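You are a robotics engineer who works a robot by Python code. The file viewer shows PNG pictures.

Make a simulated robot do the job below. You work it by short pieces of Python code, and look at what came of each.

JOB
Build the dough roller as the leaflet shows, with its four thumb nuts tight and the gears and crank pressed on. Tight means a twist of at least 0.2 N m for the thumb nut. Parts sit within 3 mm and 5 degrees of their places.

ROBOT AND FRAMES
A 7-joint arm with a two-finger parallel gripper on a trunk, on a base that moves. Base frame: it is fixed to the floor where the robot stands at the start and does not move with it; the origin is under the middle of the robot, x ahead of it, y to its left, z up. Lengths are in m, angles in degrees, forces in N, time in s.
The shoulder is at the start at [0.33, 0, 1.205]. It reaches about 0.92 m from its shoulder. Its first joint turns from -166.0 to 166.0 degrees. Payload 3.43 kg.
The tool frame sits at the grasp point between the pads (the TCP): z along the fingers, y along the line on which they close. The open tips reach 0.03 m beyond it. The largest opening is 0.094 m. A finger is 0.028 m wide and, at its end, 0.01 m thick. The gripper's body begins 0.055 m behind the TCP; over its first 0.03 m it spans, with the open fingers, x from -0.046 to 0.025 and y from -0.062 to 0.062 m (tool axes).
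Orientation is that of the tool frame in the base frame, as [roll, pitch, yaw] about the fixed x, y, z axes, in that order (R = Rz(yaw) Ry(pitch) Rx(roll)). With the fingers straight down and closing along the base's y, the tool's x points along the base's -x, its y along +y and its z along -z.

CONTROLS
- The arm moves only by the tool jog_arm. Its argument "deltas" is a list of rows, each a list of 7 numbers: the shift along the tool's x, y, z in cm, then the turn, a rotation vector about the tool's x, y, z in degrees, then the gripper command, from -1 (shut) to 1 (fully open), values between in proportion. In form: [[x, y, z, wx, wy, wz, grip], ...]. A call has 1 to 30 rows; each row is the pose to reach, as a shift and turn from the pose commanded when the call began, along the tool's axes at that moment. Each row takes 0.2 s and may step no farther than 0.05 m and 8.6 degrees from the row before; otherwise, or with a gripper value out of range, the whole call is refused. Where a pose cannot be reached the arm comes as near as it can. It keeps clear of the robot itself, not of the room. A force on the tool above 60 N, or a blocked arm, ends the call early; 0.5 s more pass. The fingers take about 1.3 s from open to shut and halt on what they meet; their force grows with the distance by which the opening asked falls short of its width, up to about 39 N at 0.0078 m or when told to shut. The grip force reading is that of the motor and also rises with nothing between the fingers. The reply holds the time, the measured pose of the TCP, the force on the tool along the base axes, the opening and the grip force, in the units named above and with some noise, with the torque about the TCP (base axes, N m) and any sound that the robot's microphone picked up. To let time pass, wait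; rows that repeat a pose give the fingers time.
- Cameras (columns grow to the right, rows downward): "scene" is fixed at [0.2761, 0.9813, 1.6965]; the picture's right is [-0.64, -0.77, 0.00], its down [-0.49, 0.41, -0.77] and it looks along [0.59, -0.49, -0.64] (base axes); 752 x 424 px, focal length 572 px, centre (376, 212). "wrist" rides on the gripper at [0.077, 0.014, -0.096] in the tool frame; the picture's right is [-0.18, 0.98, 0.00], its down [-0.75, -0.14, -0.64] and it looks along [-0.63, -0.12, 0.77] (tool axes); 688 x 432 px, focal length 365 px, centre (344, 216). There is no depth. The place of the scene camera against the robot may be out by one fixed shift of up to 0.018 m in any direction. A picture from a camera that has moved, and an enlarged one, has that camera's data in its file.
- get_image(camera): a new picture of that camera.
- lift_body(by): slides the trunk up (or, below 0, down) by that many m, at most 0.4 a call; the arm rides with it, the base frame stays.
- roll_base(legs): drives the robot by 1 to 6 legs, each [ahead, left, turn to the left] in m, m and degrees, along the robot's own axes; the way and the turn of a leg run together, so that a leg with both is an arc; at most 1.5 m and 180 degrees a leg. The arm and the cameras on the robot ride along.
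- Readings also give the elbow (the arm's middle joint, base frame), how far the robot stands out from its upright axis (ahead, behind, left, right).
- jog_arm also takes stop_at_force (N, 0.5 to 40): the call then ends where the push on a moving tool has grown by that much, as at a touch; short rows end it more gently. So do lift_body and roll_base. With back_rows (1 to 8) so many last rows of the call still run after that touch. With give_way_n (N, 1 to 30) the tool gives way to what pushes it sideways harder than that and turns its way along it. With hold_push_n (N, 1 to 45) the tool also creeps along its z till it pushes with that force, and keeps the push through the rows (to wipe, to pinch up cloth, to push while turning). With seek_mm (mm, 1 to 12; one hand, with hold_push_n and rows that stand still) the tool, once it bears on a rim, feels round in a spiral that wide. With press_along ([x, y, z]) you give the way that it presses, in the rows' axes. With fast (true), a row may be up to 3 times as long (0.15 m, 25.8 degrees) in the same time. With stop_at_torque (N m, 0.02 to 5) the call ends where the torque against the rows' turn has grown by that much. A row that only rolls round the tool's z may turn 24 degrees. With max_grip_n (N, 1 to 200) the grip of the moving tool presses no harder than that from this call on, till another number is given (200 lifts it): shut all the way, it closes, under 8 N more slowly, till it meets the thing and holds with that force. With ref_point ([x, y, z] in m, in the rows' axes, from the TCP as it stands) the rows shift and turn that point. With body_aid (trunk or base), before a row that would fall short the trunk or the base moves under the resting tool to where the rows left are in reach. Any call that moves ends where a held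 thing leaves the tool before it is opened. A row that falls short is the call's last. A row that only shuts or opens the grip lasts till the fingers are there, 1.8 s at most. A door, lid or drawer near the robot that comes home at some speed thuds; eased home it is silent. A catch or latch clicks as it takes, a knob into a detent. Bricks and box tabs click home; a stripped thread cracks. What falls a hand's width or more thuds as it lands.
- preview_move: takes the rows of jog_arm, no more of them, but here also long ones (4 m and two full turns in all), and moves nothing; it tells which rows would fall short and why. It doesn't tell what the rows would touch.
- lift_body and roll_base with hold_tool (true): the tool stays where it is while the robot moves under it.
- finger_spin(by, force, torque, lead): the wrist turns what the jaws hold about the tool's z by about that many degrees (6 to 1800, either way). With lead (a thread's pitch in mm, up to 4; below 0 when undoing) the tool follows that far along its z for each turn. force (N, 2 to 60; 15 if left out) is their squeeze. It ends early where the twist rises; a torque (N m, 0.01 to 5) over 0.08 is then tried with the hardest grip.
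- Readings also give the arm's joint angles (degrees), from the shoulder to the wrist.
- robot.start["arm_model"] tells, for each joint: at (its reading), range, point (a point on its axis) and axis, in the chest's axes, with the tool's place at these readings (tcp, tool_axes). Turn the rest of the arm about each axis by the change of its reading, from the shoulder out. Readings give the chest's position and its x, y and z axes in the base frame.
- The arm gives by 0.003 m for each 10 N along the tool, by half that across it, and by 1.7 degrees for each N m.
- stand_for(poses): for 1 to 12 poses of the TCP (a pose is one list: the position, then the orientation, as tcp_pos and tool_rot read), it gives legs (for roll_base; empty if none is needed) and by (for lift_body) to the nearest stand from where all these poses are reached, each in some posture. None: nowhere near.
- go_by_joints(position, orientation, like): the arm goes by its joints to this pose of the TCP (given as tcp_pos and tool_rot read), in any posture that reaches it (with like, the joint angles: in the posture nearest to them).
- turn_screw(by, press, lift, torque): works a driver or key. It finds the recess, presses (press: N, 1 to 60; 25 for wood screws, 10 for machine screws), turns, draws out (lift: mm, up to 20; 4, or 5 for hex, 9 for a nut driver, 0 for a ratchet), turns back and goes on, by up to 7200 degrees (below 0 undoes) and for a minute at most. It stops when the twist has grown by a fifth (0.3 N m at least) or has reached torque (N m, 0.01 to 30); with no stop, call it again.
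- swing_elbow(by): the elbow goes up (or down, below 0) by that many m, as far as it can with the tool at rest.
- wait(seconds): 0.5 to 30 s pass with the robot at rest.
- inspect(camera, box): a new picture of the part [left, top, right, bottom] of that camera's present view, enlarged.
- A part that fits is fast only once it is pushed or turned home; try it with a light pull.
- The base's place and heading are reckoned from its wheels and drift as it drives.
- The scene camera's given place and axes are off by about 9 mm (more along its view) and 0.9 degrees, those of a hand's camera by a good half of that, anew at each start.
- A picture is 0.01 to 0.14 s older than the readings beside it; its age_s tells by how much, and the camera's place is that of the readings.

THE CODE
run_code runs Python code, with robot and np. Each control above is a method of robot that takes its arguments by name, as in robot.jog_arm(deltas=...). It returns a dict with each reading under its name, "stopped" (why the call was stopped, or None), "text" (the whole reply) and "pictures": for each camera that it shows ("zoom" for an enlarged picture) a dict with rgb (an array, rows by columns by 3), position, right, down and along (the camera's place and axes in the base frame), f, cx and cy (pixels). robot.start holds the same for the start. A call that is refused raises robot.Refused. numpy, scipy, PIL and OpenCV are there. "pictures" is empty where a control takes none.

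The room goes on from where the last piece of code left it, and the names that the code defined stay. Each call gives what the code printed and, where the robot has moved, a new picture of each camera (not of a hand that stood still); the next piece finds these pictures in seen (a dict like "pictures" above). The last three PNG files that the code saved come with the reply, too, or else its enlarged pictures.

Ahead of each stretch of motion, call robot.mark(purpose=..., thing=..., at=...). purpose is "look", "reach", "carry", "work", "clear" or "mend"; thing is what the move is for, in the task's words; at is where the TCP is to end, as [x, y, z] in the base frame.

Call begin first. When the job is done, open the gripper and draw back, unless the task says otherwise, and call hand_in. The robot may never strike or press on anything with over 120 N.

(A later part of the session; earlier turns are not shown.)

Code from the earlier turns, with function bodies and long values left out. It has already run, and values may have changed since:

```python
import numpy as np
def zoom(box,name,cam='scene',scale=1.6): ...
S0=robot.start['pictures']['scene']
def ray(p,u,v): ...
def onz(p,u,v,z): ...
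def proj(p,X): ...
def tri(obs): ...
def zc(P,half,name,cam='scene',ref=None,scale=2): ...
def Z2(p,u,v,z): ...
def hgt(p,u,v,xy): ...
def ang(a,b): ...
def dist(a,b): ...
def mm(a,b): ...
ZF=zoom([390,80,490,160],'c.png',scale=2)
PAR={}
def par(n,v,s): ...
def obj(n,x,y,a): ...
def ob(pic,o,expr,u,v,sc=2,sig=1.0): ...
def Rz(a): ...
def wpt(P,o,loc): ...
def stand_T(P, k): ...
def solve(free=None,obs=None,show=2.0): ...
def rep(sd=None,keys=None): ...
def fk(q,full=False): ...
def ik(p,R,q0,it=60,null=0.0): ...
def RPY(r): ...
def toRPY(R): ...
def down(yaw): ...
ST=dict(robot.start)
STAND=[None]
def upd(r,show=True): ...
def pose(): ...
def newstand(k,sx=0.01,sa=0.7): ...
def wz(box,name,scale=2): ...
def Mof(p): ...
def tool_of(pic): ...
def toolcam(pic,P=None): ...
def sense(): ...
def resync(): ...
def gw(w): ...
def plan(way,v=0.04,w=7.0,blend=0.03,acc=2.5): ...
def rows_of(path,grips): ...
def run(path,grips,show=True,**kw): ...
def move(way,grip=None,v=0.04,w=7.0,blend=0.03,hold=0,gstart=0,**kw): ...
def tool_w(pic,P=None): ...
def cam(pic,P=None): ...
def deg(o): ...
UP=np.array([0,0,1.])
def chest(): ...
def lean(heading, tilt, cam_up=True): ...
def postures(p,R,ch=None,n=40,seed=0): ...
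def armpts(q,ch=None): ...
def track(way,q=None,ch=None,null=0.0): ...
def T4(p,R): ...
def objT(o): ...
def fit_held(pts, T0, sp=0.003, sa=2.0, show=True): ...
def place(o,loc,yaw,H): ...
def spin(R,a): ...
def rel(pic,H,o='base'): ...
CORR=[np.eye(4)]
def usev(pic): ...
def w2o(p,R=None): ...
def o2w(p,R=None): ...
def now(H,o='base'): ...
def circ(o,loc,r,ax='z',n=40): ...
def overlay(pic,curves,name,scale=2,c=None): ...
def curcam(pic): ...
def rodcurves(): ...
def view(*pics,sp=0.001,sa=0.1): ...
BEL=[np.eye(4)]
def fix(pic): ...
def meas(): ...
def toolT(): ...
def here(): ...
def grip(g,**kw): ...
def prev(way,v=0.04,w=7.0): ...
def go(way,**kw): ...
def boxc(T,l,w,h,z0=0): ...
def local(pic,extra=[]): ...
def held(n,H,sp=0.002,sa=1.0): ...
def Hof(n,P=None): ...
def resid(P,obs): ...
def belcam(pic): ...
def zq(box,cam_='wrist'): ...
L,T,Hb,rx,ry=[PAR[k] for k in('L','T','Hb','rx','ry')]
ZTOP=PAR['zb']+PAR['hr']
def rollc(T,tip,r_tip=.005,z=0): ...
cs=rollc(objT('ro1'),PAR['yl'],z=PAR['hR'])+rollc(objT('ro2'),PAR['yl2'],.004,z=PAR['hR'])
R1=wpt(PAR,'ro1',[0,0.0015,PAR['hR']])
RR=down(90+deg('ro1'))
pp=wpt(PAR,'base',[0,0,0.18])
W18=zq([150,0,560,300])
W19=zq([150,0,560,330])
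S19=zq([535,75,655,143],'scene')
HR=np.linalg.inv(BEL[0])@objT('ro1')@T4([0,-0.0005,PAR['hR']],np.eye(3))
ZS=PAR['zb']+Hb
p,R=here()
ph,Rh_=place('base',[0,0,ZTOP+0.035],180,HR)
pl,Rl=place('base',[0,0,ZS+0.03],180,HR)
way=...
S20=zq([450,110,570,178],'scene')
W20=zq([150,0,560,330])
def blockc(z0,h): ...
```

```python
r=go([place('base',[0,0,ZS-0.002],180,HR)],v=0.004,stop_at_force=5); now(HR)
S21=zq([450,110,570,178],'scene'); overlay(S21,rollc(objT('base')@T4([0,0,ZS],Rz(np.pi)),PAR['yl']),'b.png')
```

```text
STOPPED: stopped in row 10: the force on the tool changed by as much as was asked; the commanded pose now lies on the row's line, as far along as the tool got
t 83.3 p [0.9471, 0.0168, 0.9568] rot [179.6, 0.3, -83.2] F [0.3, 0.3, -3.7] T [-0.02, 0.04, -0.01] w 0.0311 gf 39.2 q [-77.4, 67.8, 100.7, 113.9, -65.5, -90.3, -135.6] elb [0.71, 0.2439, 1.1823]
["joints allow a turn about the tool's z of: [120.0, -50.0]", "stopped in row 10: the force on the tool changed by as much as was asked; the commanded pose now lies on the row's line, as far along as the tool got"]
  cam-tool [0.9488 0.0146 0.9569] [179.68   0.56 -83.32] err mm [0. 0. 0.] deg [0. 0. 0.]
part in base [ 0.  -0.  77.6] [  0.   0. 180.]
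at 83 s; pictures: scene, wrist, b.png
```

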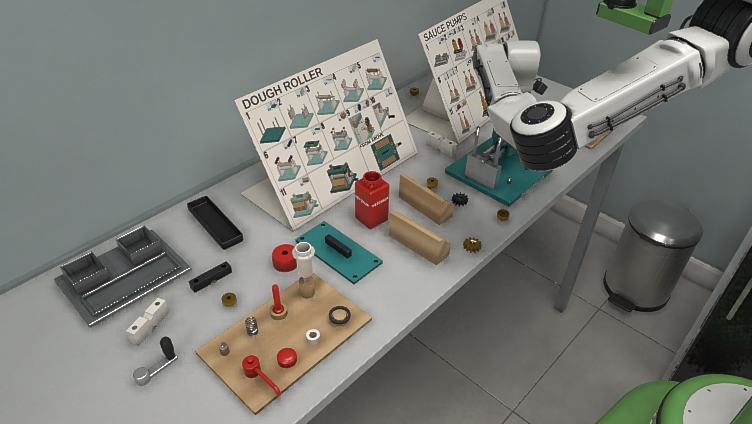

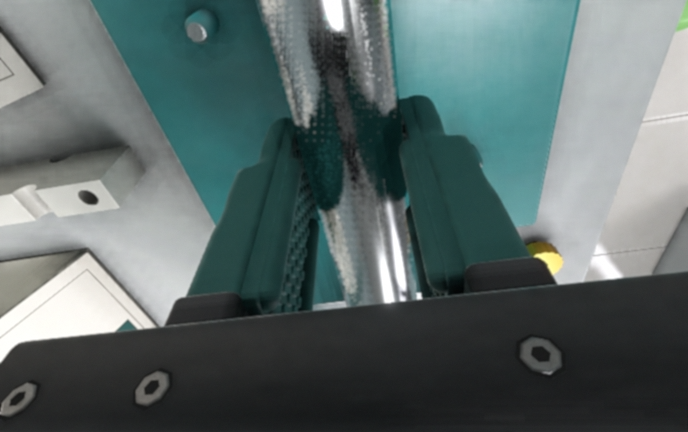

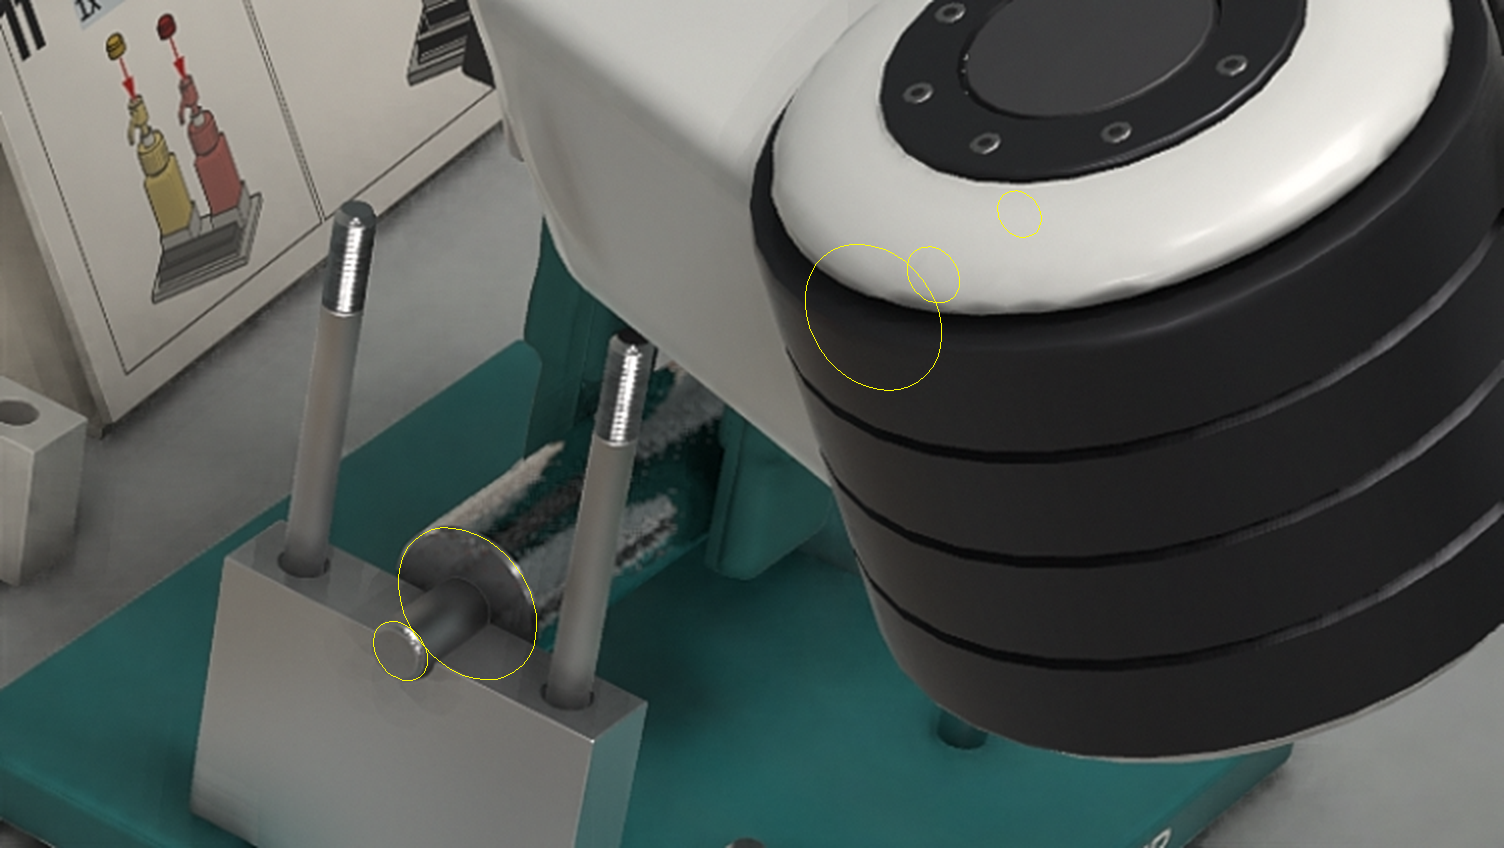

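```python
cs0=cam(S0); ZT=PAR['ZT']
def onplane(c,u,v,p,n):
    o,d=ray(c,u,v); return o+d*((np.array(p)-o)@n)/(d@n)
LF={}
for n,bl,br,tl in (('dough',(292,229),(417,154),(235,98)),('sauce',(459,143),(533,88),(418,33))):
    a=onz(cs0,*bl,ZT);b=onz(cs0,*br,ZT);e=(a-b)/np.linalg.norm(a-b);t=onplane(cs0,*tl,a,e); LF[n]=(a,b,t,t+b-a); print(n,a,b,t,t+b-a)
N4=onz(cam(ZF),481/2,101/2,ZT+0.016); print('nut4',N4,'wall',onz(cam(ZF),300/2,117/2,ZT),onz(cam(ZF),520/2,0,ZT),onz(cs0,0,292,ZT))
robot.mark(purpose='clear',thing='steel roller',at=list(here()[0]+0.12*UP))
r=grip(gw(0.048))
p,R=here()
SP=wpt(PAR,'sp1',[0,0,PAR['Hs']]); RS=down(180+deg('sp1'))
way=[(p+[0,0,0.115],R),(np.array([1.03,0.04,1.085]),down(225)),(SP+[-0.012,0,0.14],down(190)),(SP+[-0.012,0,0.085],RS)]
robot.mark(purpose='reach',thing='first spacer',at=list(SP+0.014*UP))
r=go(way,v=0.025,w=7.5,hold=1,blend=0.02)
W22=wz([200,0,540,215],'a.png')
```

```text
dough [1.091  0.5341 0.8614] [1.1341 0.1229 0.8614] [1.2394 0.5497 1.1238] [1.2826 0.1385 1.1238]
sauce [1.1028 0.     0.8614] [ 1.176  -0.4004  0.8614] [1.2568 0.0282 1.1204] [ 1.3301 -0.3722  1.1204]
nut4 [ 1.3723 -0.084   0.8774] wall [ 1.4186 -0.0575  0.8614] [ 1.4323 -0.1556  0.8614] [1.2881 1.073  0.8614]
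t 84.0 p [0.9473, 0.0169, 0.9565] rot [179.5, 0.3, -83.3] F [0.4, 0.7, 1.1] T [0.0, -0.03, 0.01] w 0.0483 gf 0.1 q [-77.4, 67.7, 100.7, 113.8, -65.4, -90.3, -135.5] elb [0.7141, 0.2415, 1.1787]
['mean force: [0.04, -0.08, -1.06]', "joints allow a turn about the tool's z of: [120.0, -50.0]"]
  cam-tool [0.949  0.0147 0.9565] [179.66   0.54 -83.32] err mm [ 1.5 -0.3 -0.3] deg [ 0.13  0.19 -0.21]
t 88.6 p [1.099, 0.0595, 0.9762] rot [179.8, -0.3, -173.5] F [0.4, 0.1, -0.6] T [-0.03, 0.0, 0.01] w 0.0483 gf 0.0 q [-60.2, 75.3, 94.4, 81.7, -75.9, -84.0, -29.7] elb [0.8101, 0.2111, 1.2249]
["joints allow a turn about the tool's z of: [200.0, -160.0]"]
  cam-tool [1.1001 0.0584 0.9772] [ 179.76   -0.07 -173.38] err mm [ 0.5 -0.3 -2.5] deg [0.23 0.1  0.08]
at 89 s; pictures: scene, wrist, a.png
```

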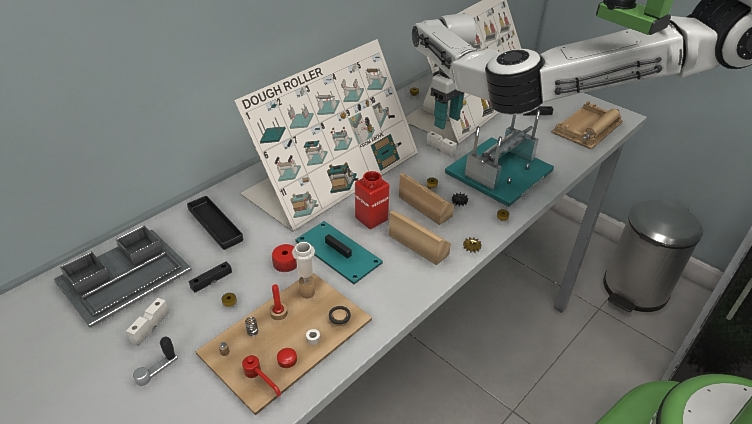

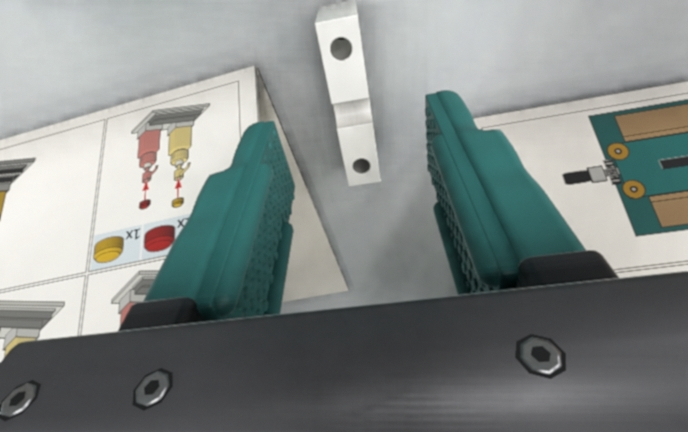

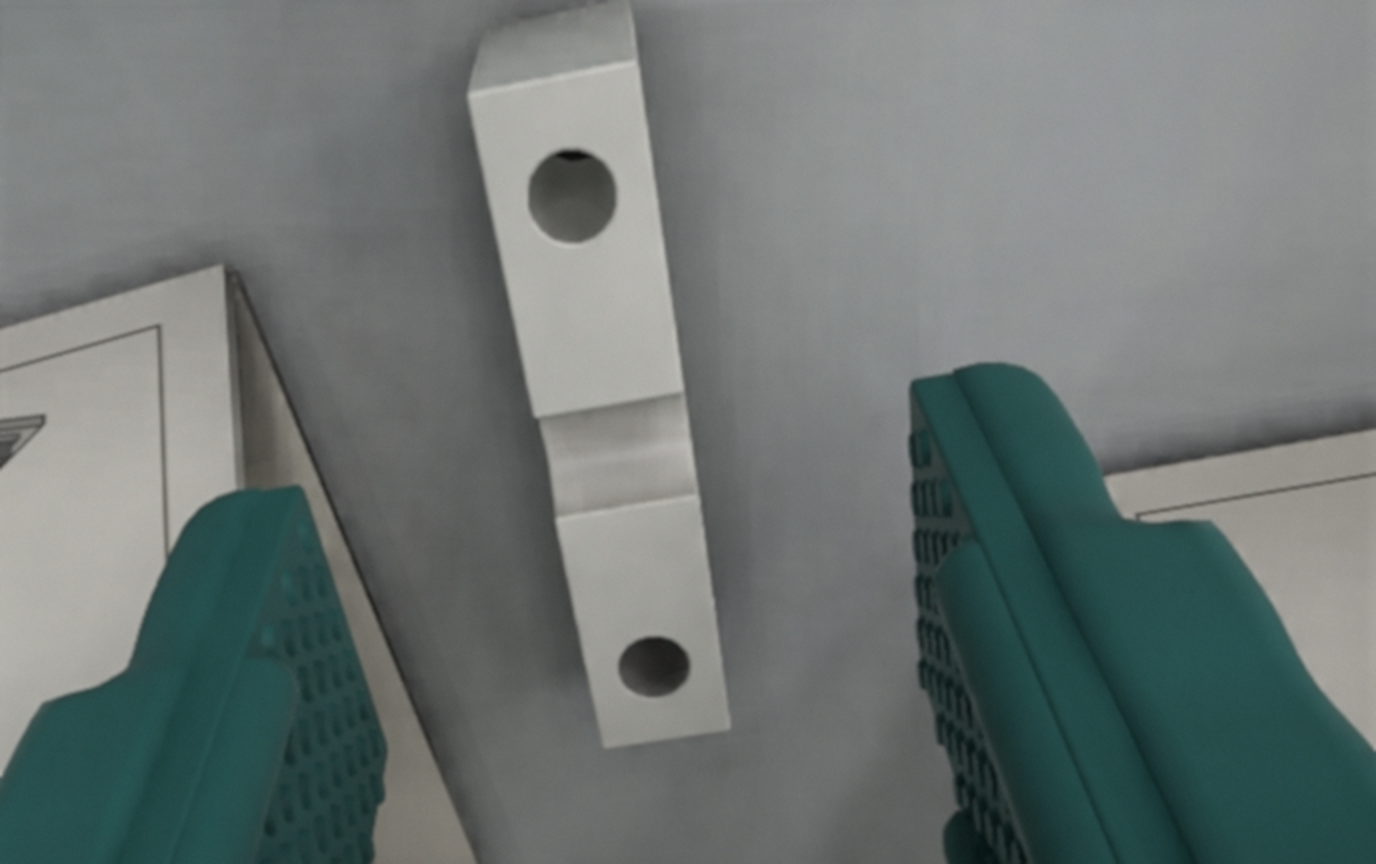

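```python
def dims():
    global L,T,Hb,Hs,Hc,rx,ry,ZTOP,ZS,ZT
    L,T,Hb,Hs,Hc,rx,ry,ZT=[PAR[k] for k in('L','T','Hb','Hs','Hc','rx','ry','ZT')]; ZTOP=PAR['zb']+PAR['hr']; ZS=PAR['zb']+Hb
dims()
view(W22)
for e,q in [('-rx,0,Hs',(572,197)),('rx,0,Hs',(654,666)),('L/2,-T/2,Hs',(604,748)),('L/2,T/2,Hs',(731,728)),('-L/2,-T/2,Hs',(468,95)),('-L/2,T/2,Hs',(636,61))]: ob(W22,'sp1',e,*q)
local(W22); print(T4(*tool_w(W22))[:3,3]-BEL[0][:3,3]); fix(W22)
r=go([(SP+[0,0,0.06],RS),(SP+[0,0,0.03-0.016],RS)],v=0.01,blend=0.01,hold=1)
r=grip(-1,max_grip_n=20)
W23=wz([180,0,520,300],'a.png')
```

```text
rms 0.32 []
[ 0.      0.0002 -0.0024]
t 90.9 p [1.1112, 0.0576, 0.9103] rot [-179.8, 0.0, -173.4] F [-0.2, 0.3, 0.5] T [-0.01, 0.01, -0.02] w 0.0483 gf 0.1 q [-57.4, 69.7, 96.6, 73.5, -72.1, -78.3, -26.0] elb [0.8163, 0.1906, 1.1915]
["joints allow a turn about the tool's z of: [200.0, -150.0]"]
  cam-tool [1.1119 0.0579 0.911 ] [-179.91    0.25 -173.27] err mm [-0.2 -0.3  2.4] deg [-0.04 -0.26  0.17]
t 92.9 p [1.1109, 0.0581, 0.9107] rot [-179.9, -0.1, -173.3] F [-1.1, -0.3, 2.8] T [0.04, 0.02, 0.0] w 0.0176 gf 17.7 q [-57.5, 69.6, 96.5, 73.6, -72.1, -78.4, -25.9] elb [0.8189, 0.1923, 1.1927]
['mean force: [-0.1, 0.14, 0.37]', "joints allow a turn about the tool's z of: [200.0, -150.0]"]
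  cam-tool [1.1116 0.0584 0.9113] [-179.91    0.21 -173.26] err mm [-0.4  0.2  2.7] deg [-0.05 -0.22  0.18]
at 93 s; pictures: scene, wrist, a.png
```

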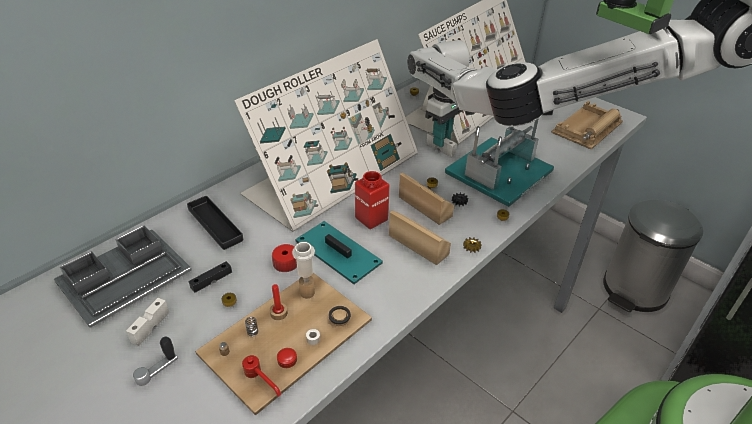

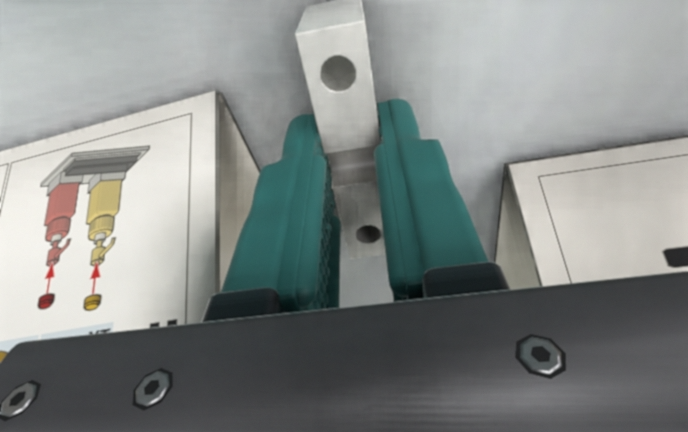

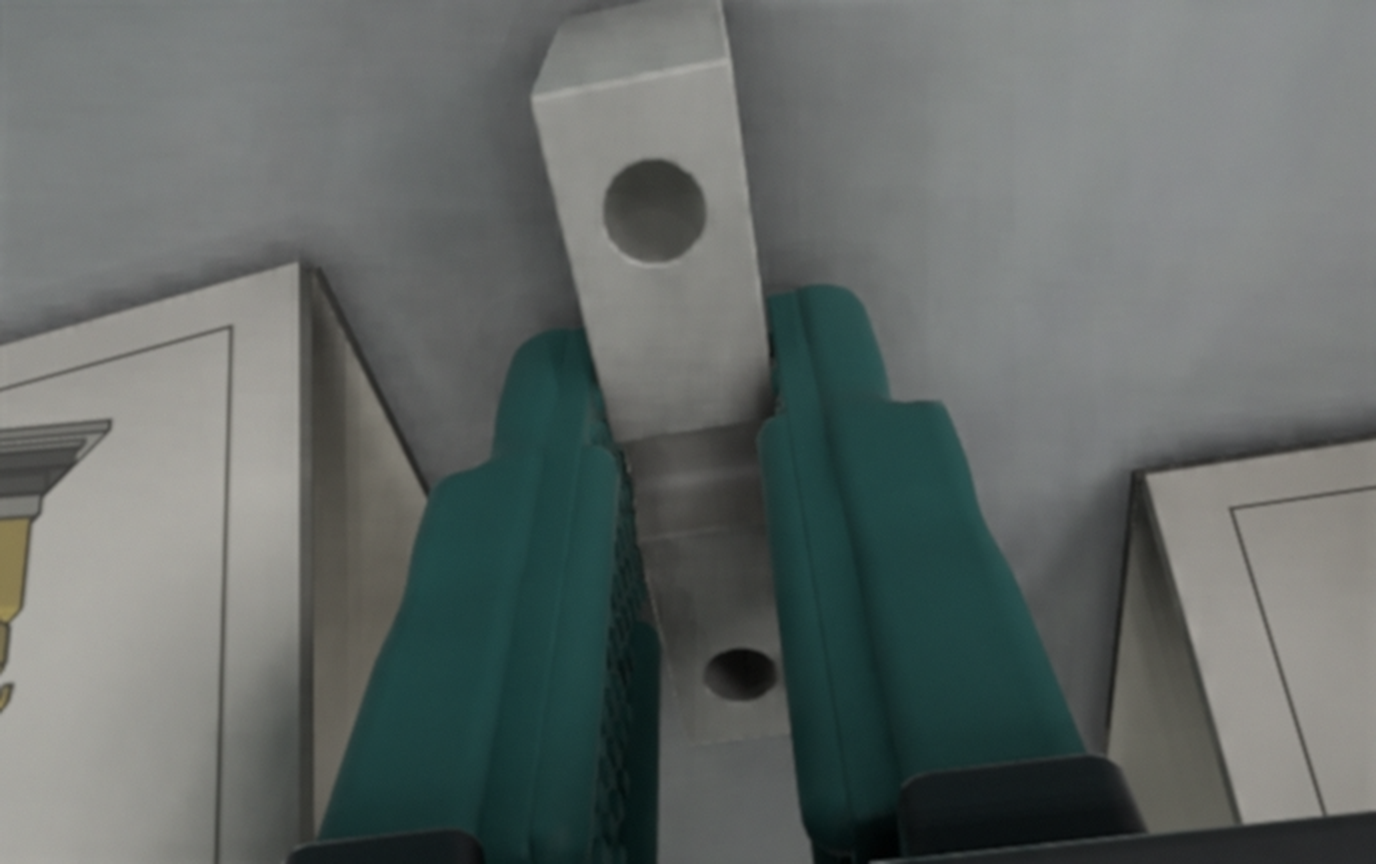

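```python
H0=np.linalg.inv(BEL[0])@objT('sp1')
HS=fit_held([(W23,[-rx,0,Hs],655,211),(W23,[rx,0,Hs],740,674),(W23,[-L/2,-T/2,Hs],531,98),(W23,[-L/2,T/2,Hs],729,59),(W23,[L/2,-T/2,Hs],690,743)],H0,sa=0.4)
p,R=here()
ph,Rh_=place('base',[0,-ry,ZTOP+0.012],0,HS)
way=[(p+[-0.003,0,0.09],R),(np.array([1.08,0.04,1.09]),R),(ph+[0.02,0.015,0.018],Rh_),(ph,Rh_)]
robot.mark(purpose='carry',thing='first spacer',at=list(place('base',[0,-ry,ZS],0,HS)[0]))
r=go(way,v=0.025,blend=0.015,hold=1)
W24=zq([360,20,620,180]); overlay(W24,rodcurves()+blockc(PAR['zb'],Hb),'a.png',c=belcam(W24))
S24=zq([470,65,590,133],'scene'); overlay(S24,boxc(BEL[0]@HS,L,T,Hs)[:1]+rodcurves(),'b.png')
```

```text
held: shift mm [-0.3  0.1  1.9] deg [0.01 0.12 0.05] res [-0.4  0.3  0.5  0.   0.4 -0.1 -0.1 -0.2 -0.3  0. ]
t 96.5 p [0.9563, -0.0628, 1.0811] rot [-179.9, 0.0, -172.9] F [-1.0, -0.4, -0.1] T [-0.04, 0.03, -0.02] w 0.0176 gf 17.1 q [-63.0, 79.5, 89.1, 120.4, -81.3, -96.0, -64.1] elb [0.8009, 0.2261, 1.2552]
["joints allow a turn about the tool's z of: [70.0, -110.0]"]
  cam-tool [ 0.9564 -0.0619  1.0816] [-179.88    0.24 -172.9 ] err mm [-0.8  1.1  3.8] deg [-0.09 -0.14 -0.01]
at 96 s; pictures: scene, wrist, a.png, b.png
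```

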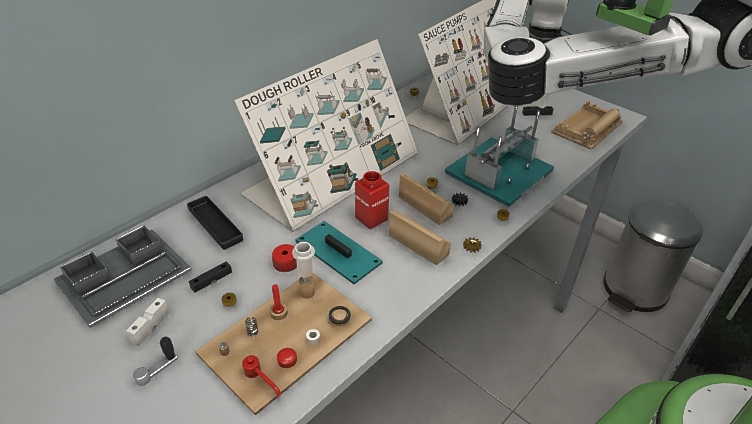

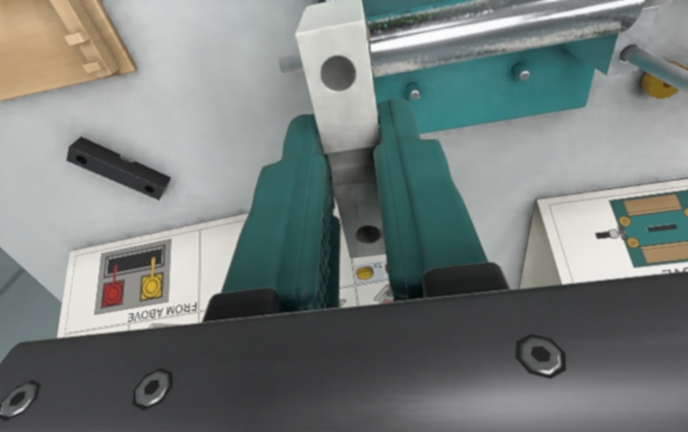

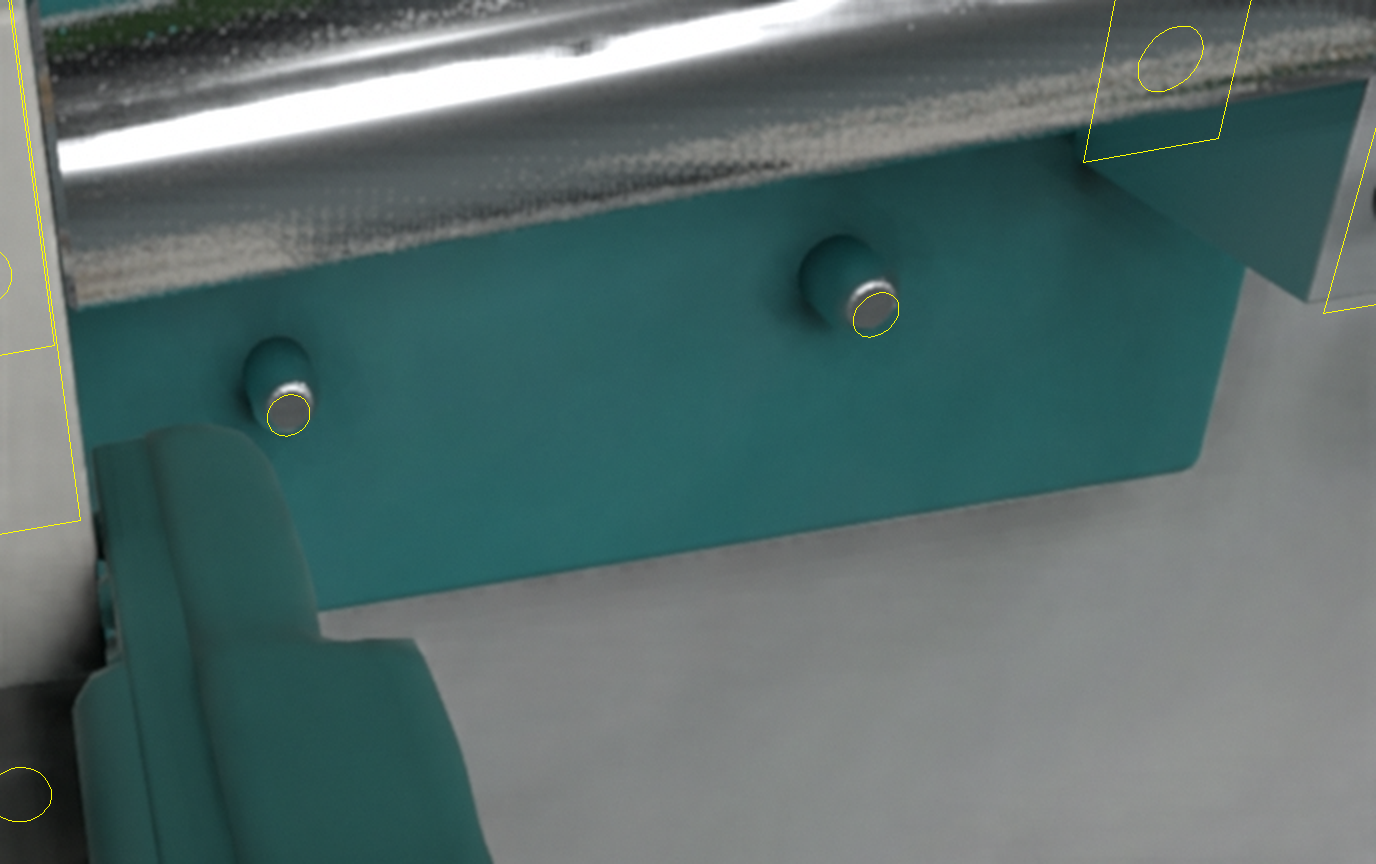

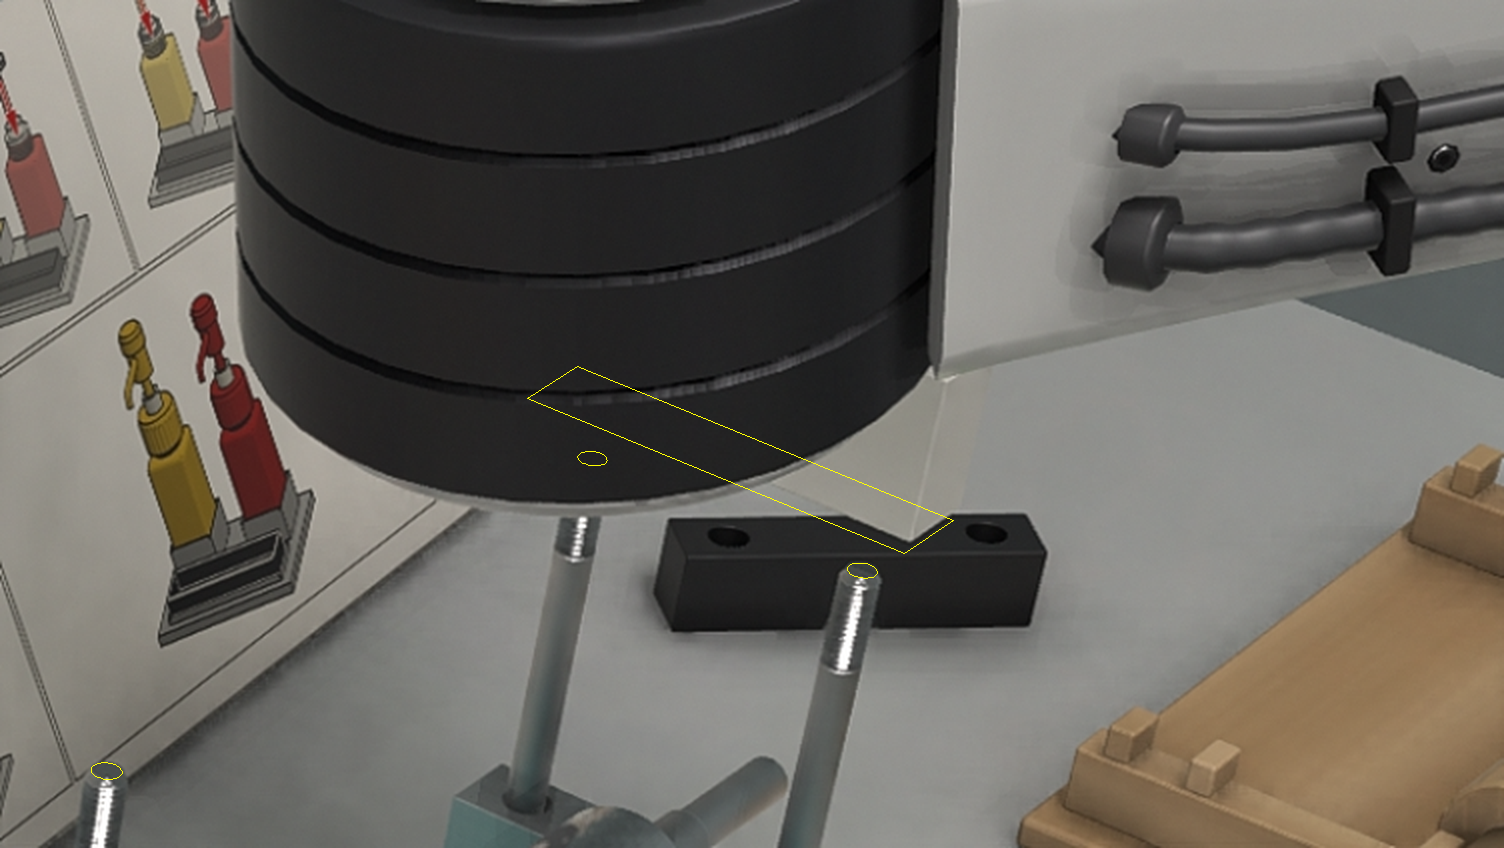

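```python
held('hS1',HS,0.0004,0.2); view(W24,S24)
for e,q in [('px,-py,zb+hp',(292,411)),('px,py,zb+hp',(873,308))]: ob(W24,'base',e,*q)
ob(W24,'base','L/2,ry-T/2,zb+Hb',1307,303,sig=3)
ob(S24,'hS1','-L/2,T/2,0',912,542)
local(W24,['hS1_tx','hS1_ty','hS1_tz']); HS=Hof('hS1'); rel(W24,HS); fix(W24)
r=go([place('base',[0,-ry,ZTOP+0.005],0,HS),place('base',[0,-ry,ZS-0.002],0,HS)],v=0.005,blend=0,stop_at_force=9); now(HS); print(ZS)
```

```text
rms 0.68 []
part in base [ -0.8 -80.3 170.2] [-0.13 -0.12 -0.06]
STOPPED: stopped in row 10: the force on the tool changed by as much as was asked; the commanded pose now lies on the row's line, as far along as the tool got
t 99.0 p [0.9569, -0.0611, 1.047] rot [-179.9, 0.0, -172.9] F [-1.1, -1.2, 0.9] T [-0.03, 0.01, -0.03] w 0.0176 gf 17.9 q [-63.8, 76.4, 92.7, 119.3, -76.9, -94.3, -62.7] elb [0.796, 0.2256, 1.2361]
["joints allow a turn about the tool's z of: [90.0, -110.0]", "stopped in row 10: the force on the tool changed by as much as was asked; the commanded pose now lies on the row's line, as far along as the tool got"]
  cam-tool [ 0.9579 -0.0617  1.0468] [-179.85    0.07 -172.82] err mm [0. 0. 0.] deg [0. 0. 0.]
part in base [ -0.  -80.  135.5] [0. 0. 0.]
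0.07763385654881236
at 99 s; pictures: scene, wrist
```

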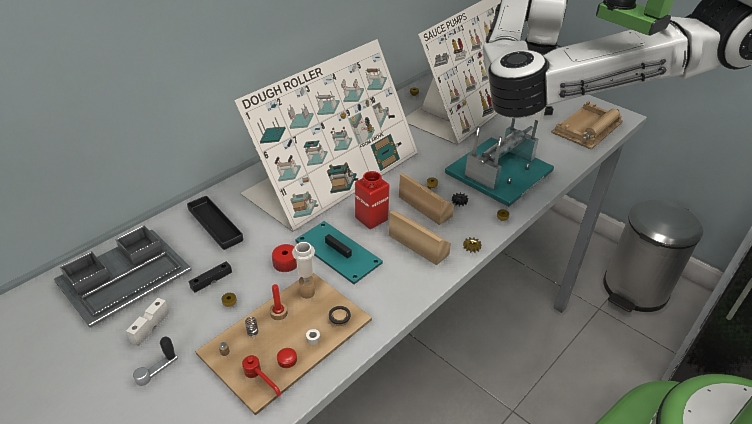

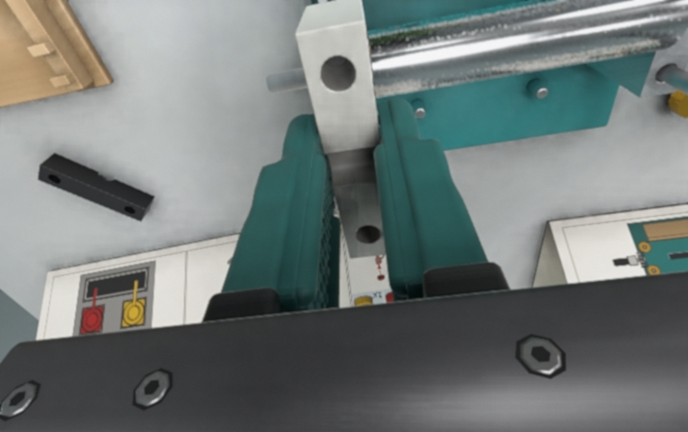

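```python
W25=zq([390,40,620,184]); overlay(W25,rodcurves(),'a.png',c=belcam(W25))
S25=zq([480,95,560,140],'scene'); overlay(S25,boxc(BEL[0]@HS,L,T,Hs)[:1],'b.png')
```

```text
at 99 s; pictures: a.png, b.png
```

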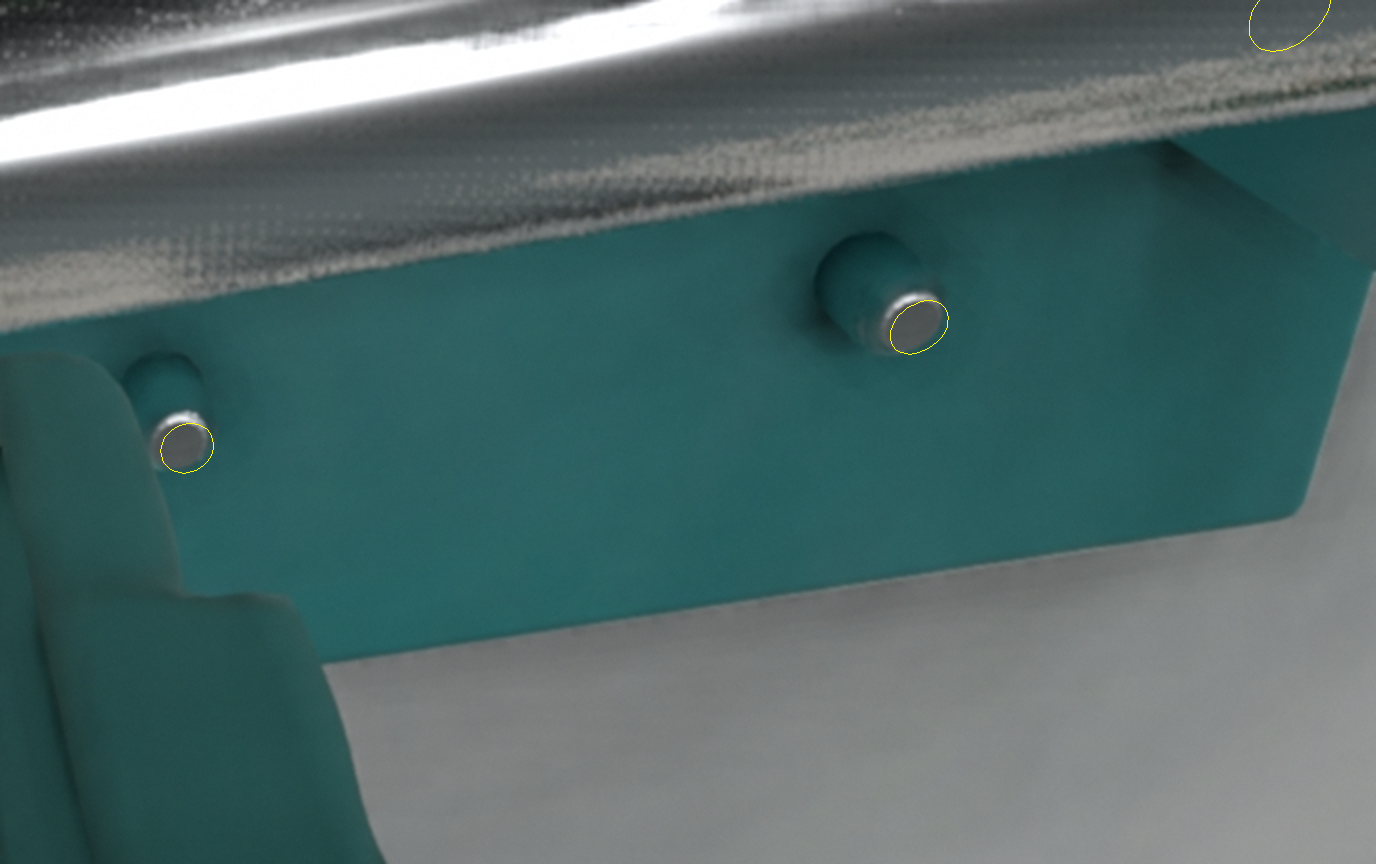

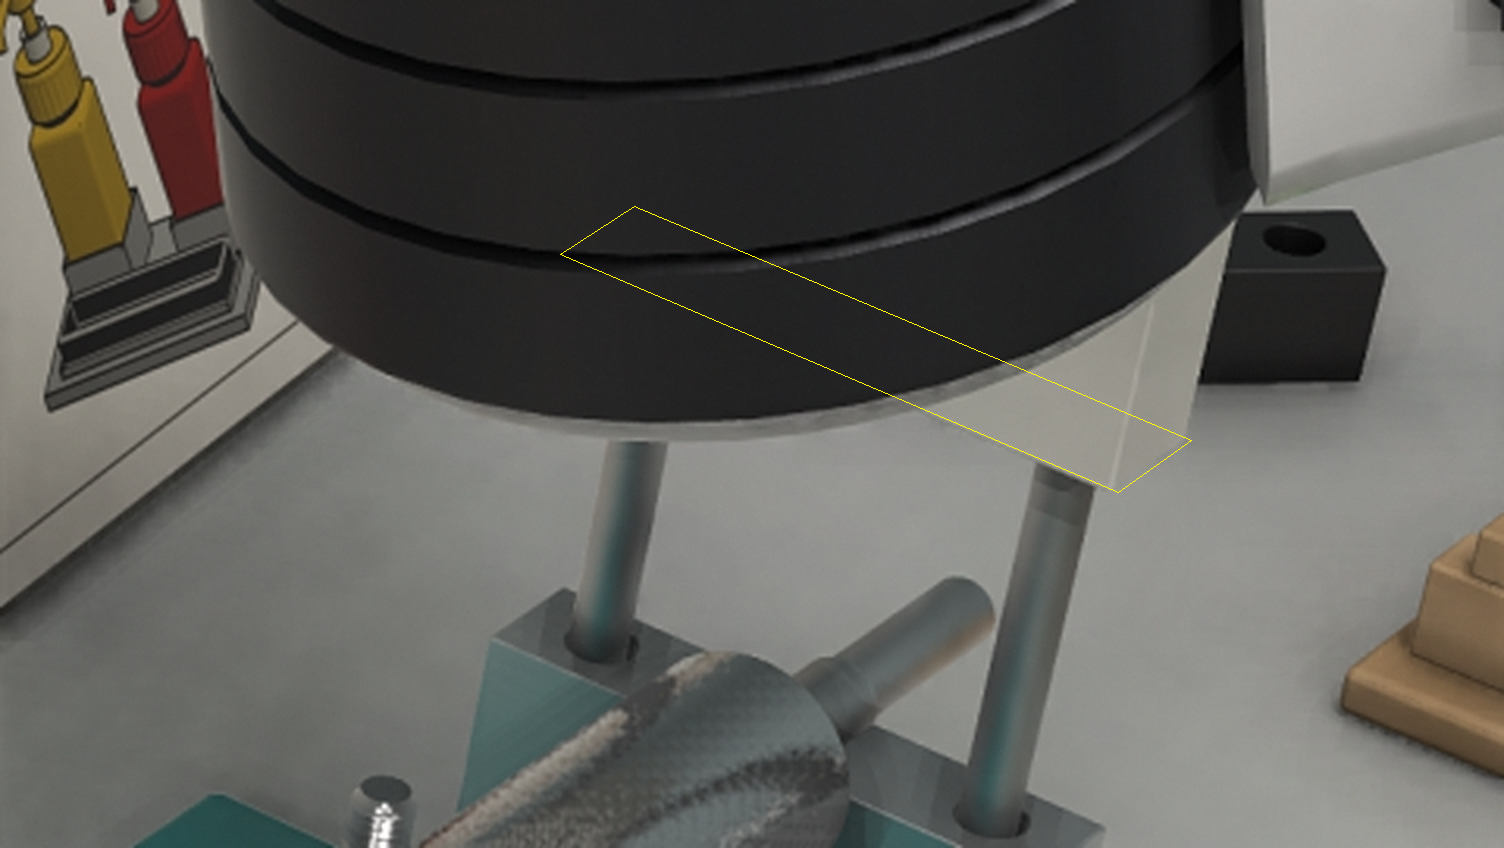

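```python
BEL[0][:3,3]+=Rz(PAR['base_a'])@np.array([0.00045,0.0004,0])
r=go([place('base',[0,-ry,0.1353],0,HS),place('base',[0,-ry,ZS-0.003],0,HS)],v=0.005,blend=0,stop_at_force=12); now(HS)
S26=zq([470,105,570,165],'scene'); overlay(S26,boxc(objT('base')@T4([0,-ry,ZS],np.eye(3)),L,T,Hs),'b.png')
```

```text
t 102.2 p [0.9573, -0.0633, 0.9882] rot [-179.9, 0.0, -172.9] F [-0.3, 0.6, 7.6] T [0.05, 0.03, 0.02] w 0.0176 gf 17.3 q [-64.6, 71.6, 98.7, 116.7, -69.8, -90.8, -60.7] elb [0.7854, 0.2192, 1.2024]
["joints allow a turn about the tool's z of: [110.0, -120.0]"]
  cam-tool [ 0.9567 -0.0617  0.9896] [-179.84    0.12 -172.84] err mm [-0.6 -0.1  3.6] deg [-0.16 -0.02  0.01]
part in base [ -0.  -80.   74.6] [0. 0. 0.]
at 102 s; pictures: scene, wrist, b.png
```

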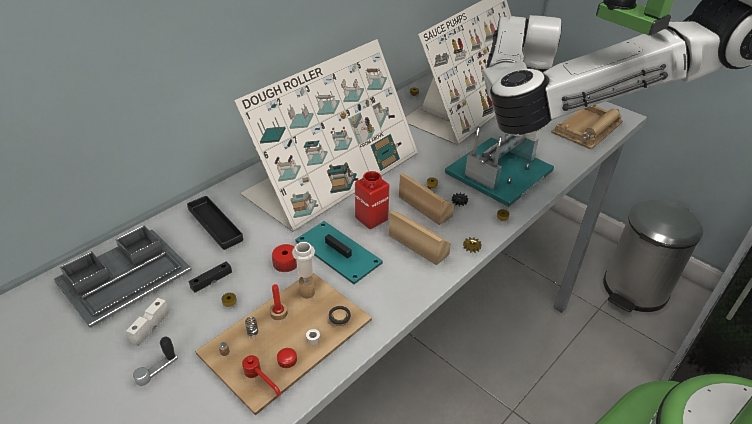

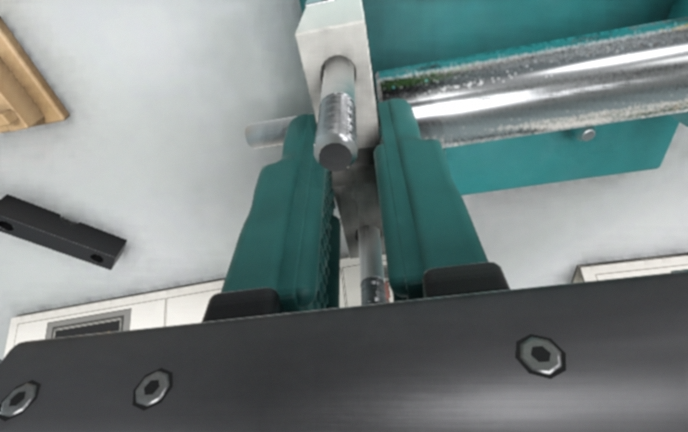

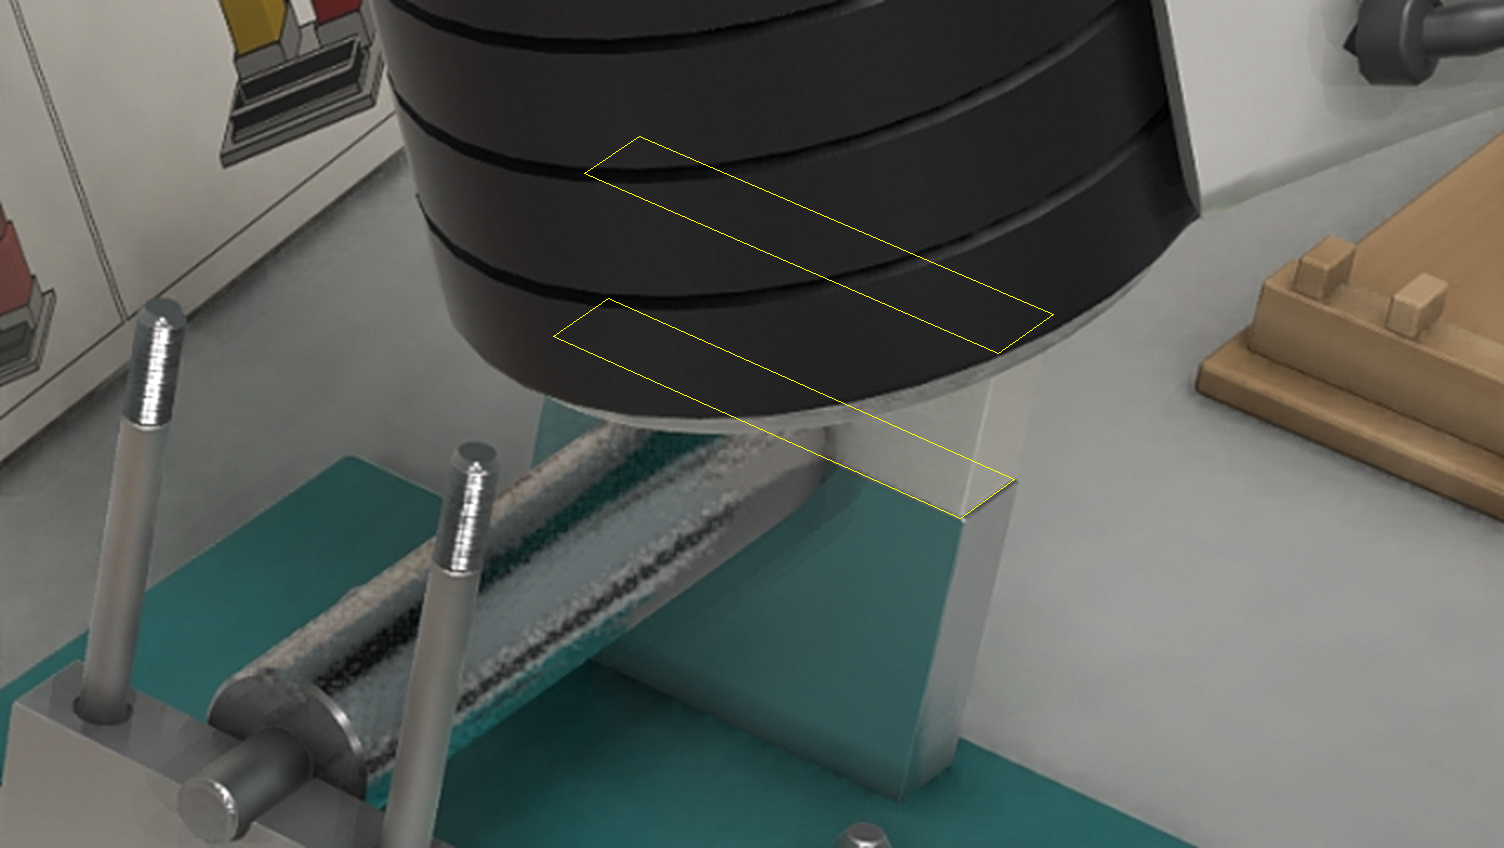

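```python
robot.mark(purpose='clear',thing='first spacer',at=list(here()[0]+0.12*UP))
r=grip(gw(0.055))
p,R=here()
r=go([(p+[0,0,0.125],R)],v=0.03)
NS=[1]
def roll(ahead,left,turn=0,**kw):
    r=upd(robot.roll_base(legs=[[ahead,left,turn]],**kw)); NS[0]+=1; k=NS[0]
    old=STAND[0]
    for n,s in(('x',0.01),('y',0.01),('a',np.radians(0.7))):
        par('st%s_%s'%(k,n),PAR.get('st%s_%s'%(old,n),0.0),s)
    STAND[0]=k; R,t=stand_T(PAR,k); CORR[0]=T4(t,R); sense(); BEL[0]=meas(); print('chest',ST['chest position'],ST['robot x, y, heading'],ST['stands out']); return r
SP=wpt(PAR,'sp2',[0,0,Hs]); RS=down(180+deg('sp2'))
robot.mark(purpose='reach',thing='second spacer',at=list(SP+0.014*UP))
r=roll(0.0,0.53)
```

```text
t 103.8 p [0.9575, -0.0632, 0.9878] rot [-179.9, -0.1, -172.9] F [-0.1, -0.3, 0.1] T [-0.04, -0.01, -0.01] w 0.0547 gf 0.0 q [-64.6, 71.6, 98.7, 116.7, -69.8, -90.8, -60.7] elb [0.7854, 0.2192, 1.2024]
['mean force: [-0.19, -0.25, 0.44]', "joints allow a turn about the tool's z of: [110.0, -120.0]"]
  cam-tool [ 0.9569 -0.0615  0.9893] [-179.81    0.11 -172.84] err mm [-0.4  0.1  3.3] deg [-0.19 -0.01  0.01]
t 105.6 p [0.9573, -0.0616, 1.1107] rot [-179.9, 0.0, -172.9] F [0.1, -0.1, 0.1] T [-0.01, -0.01, 0.0] w 0.0547 gf 0.1 q [-62.3, 80.2, 84.7, 120.4, -84.2, -99.4, -64.4] elb [0.8038, 0.2257, 1.2683]
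["joints allow a turn about the tool's z of: [60.0, -110.0]"]
  cam-tool [ 0.9575 -0.0623  1.1113] [-179.89    0.19 -172.93] err mm [ 0.2 -0.7  0.2] deg [-0.1  -0.07 -0.09]
t 109.1 p [0.9586, 0.4633, 1.109] rot [-179.9, -0.1, -172.7] F [0.6, -0.1, -0.7] T [0.05, 0.02, 0.02] w 0.0547 gf 0.0 q [-62.3, 80.2, 84.7, 120.3, -84.2, -99.4, -64.4] elb [0.8029, 0.7481, 1.2609]
chest [0.602, 0.4444, 1.3245] [0.2705, 0.4433, 0.1] [0.791, 0.45, 0.383, 0.344]
at 109 s; pictures: scene, wrist
```

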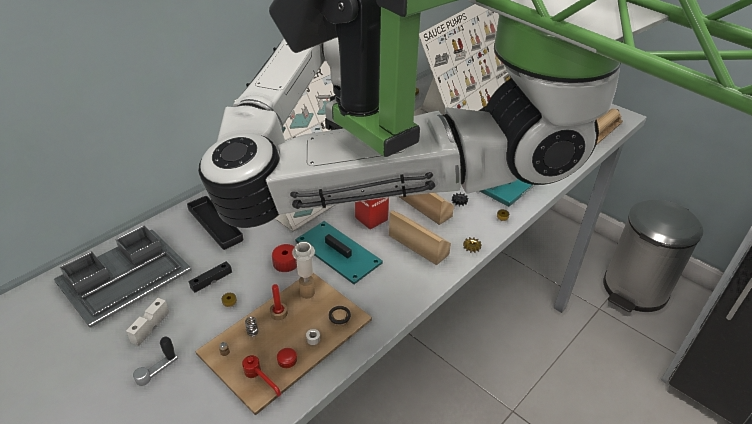

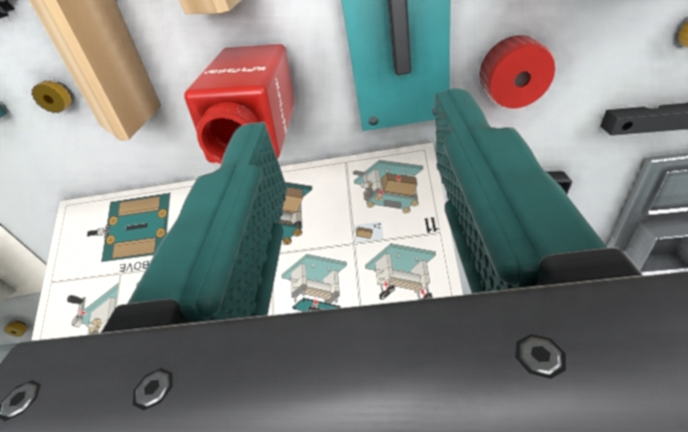

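```python
W27=wz([0,0,344,216],'a.png'); W27b=wz([344,0,688,216],'b.png'); W27c=wz([0,270,160,370],'c.png')
```

```text
at 109 s; pictures: a.png, b.png, c.png
```

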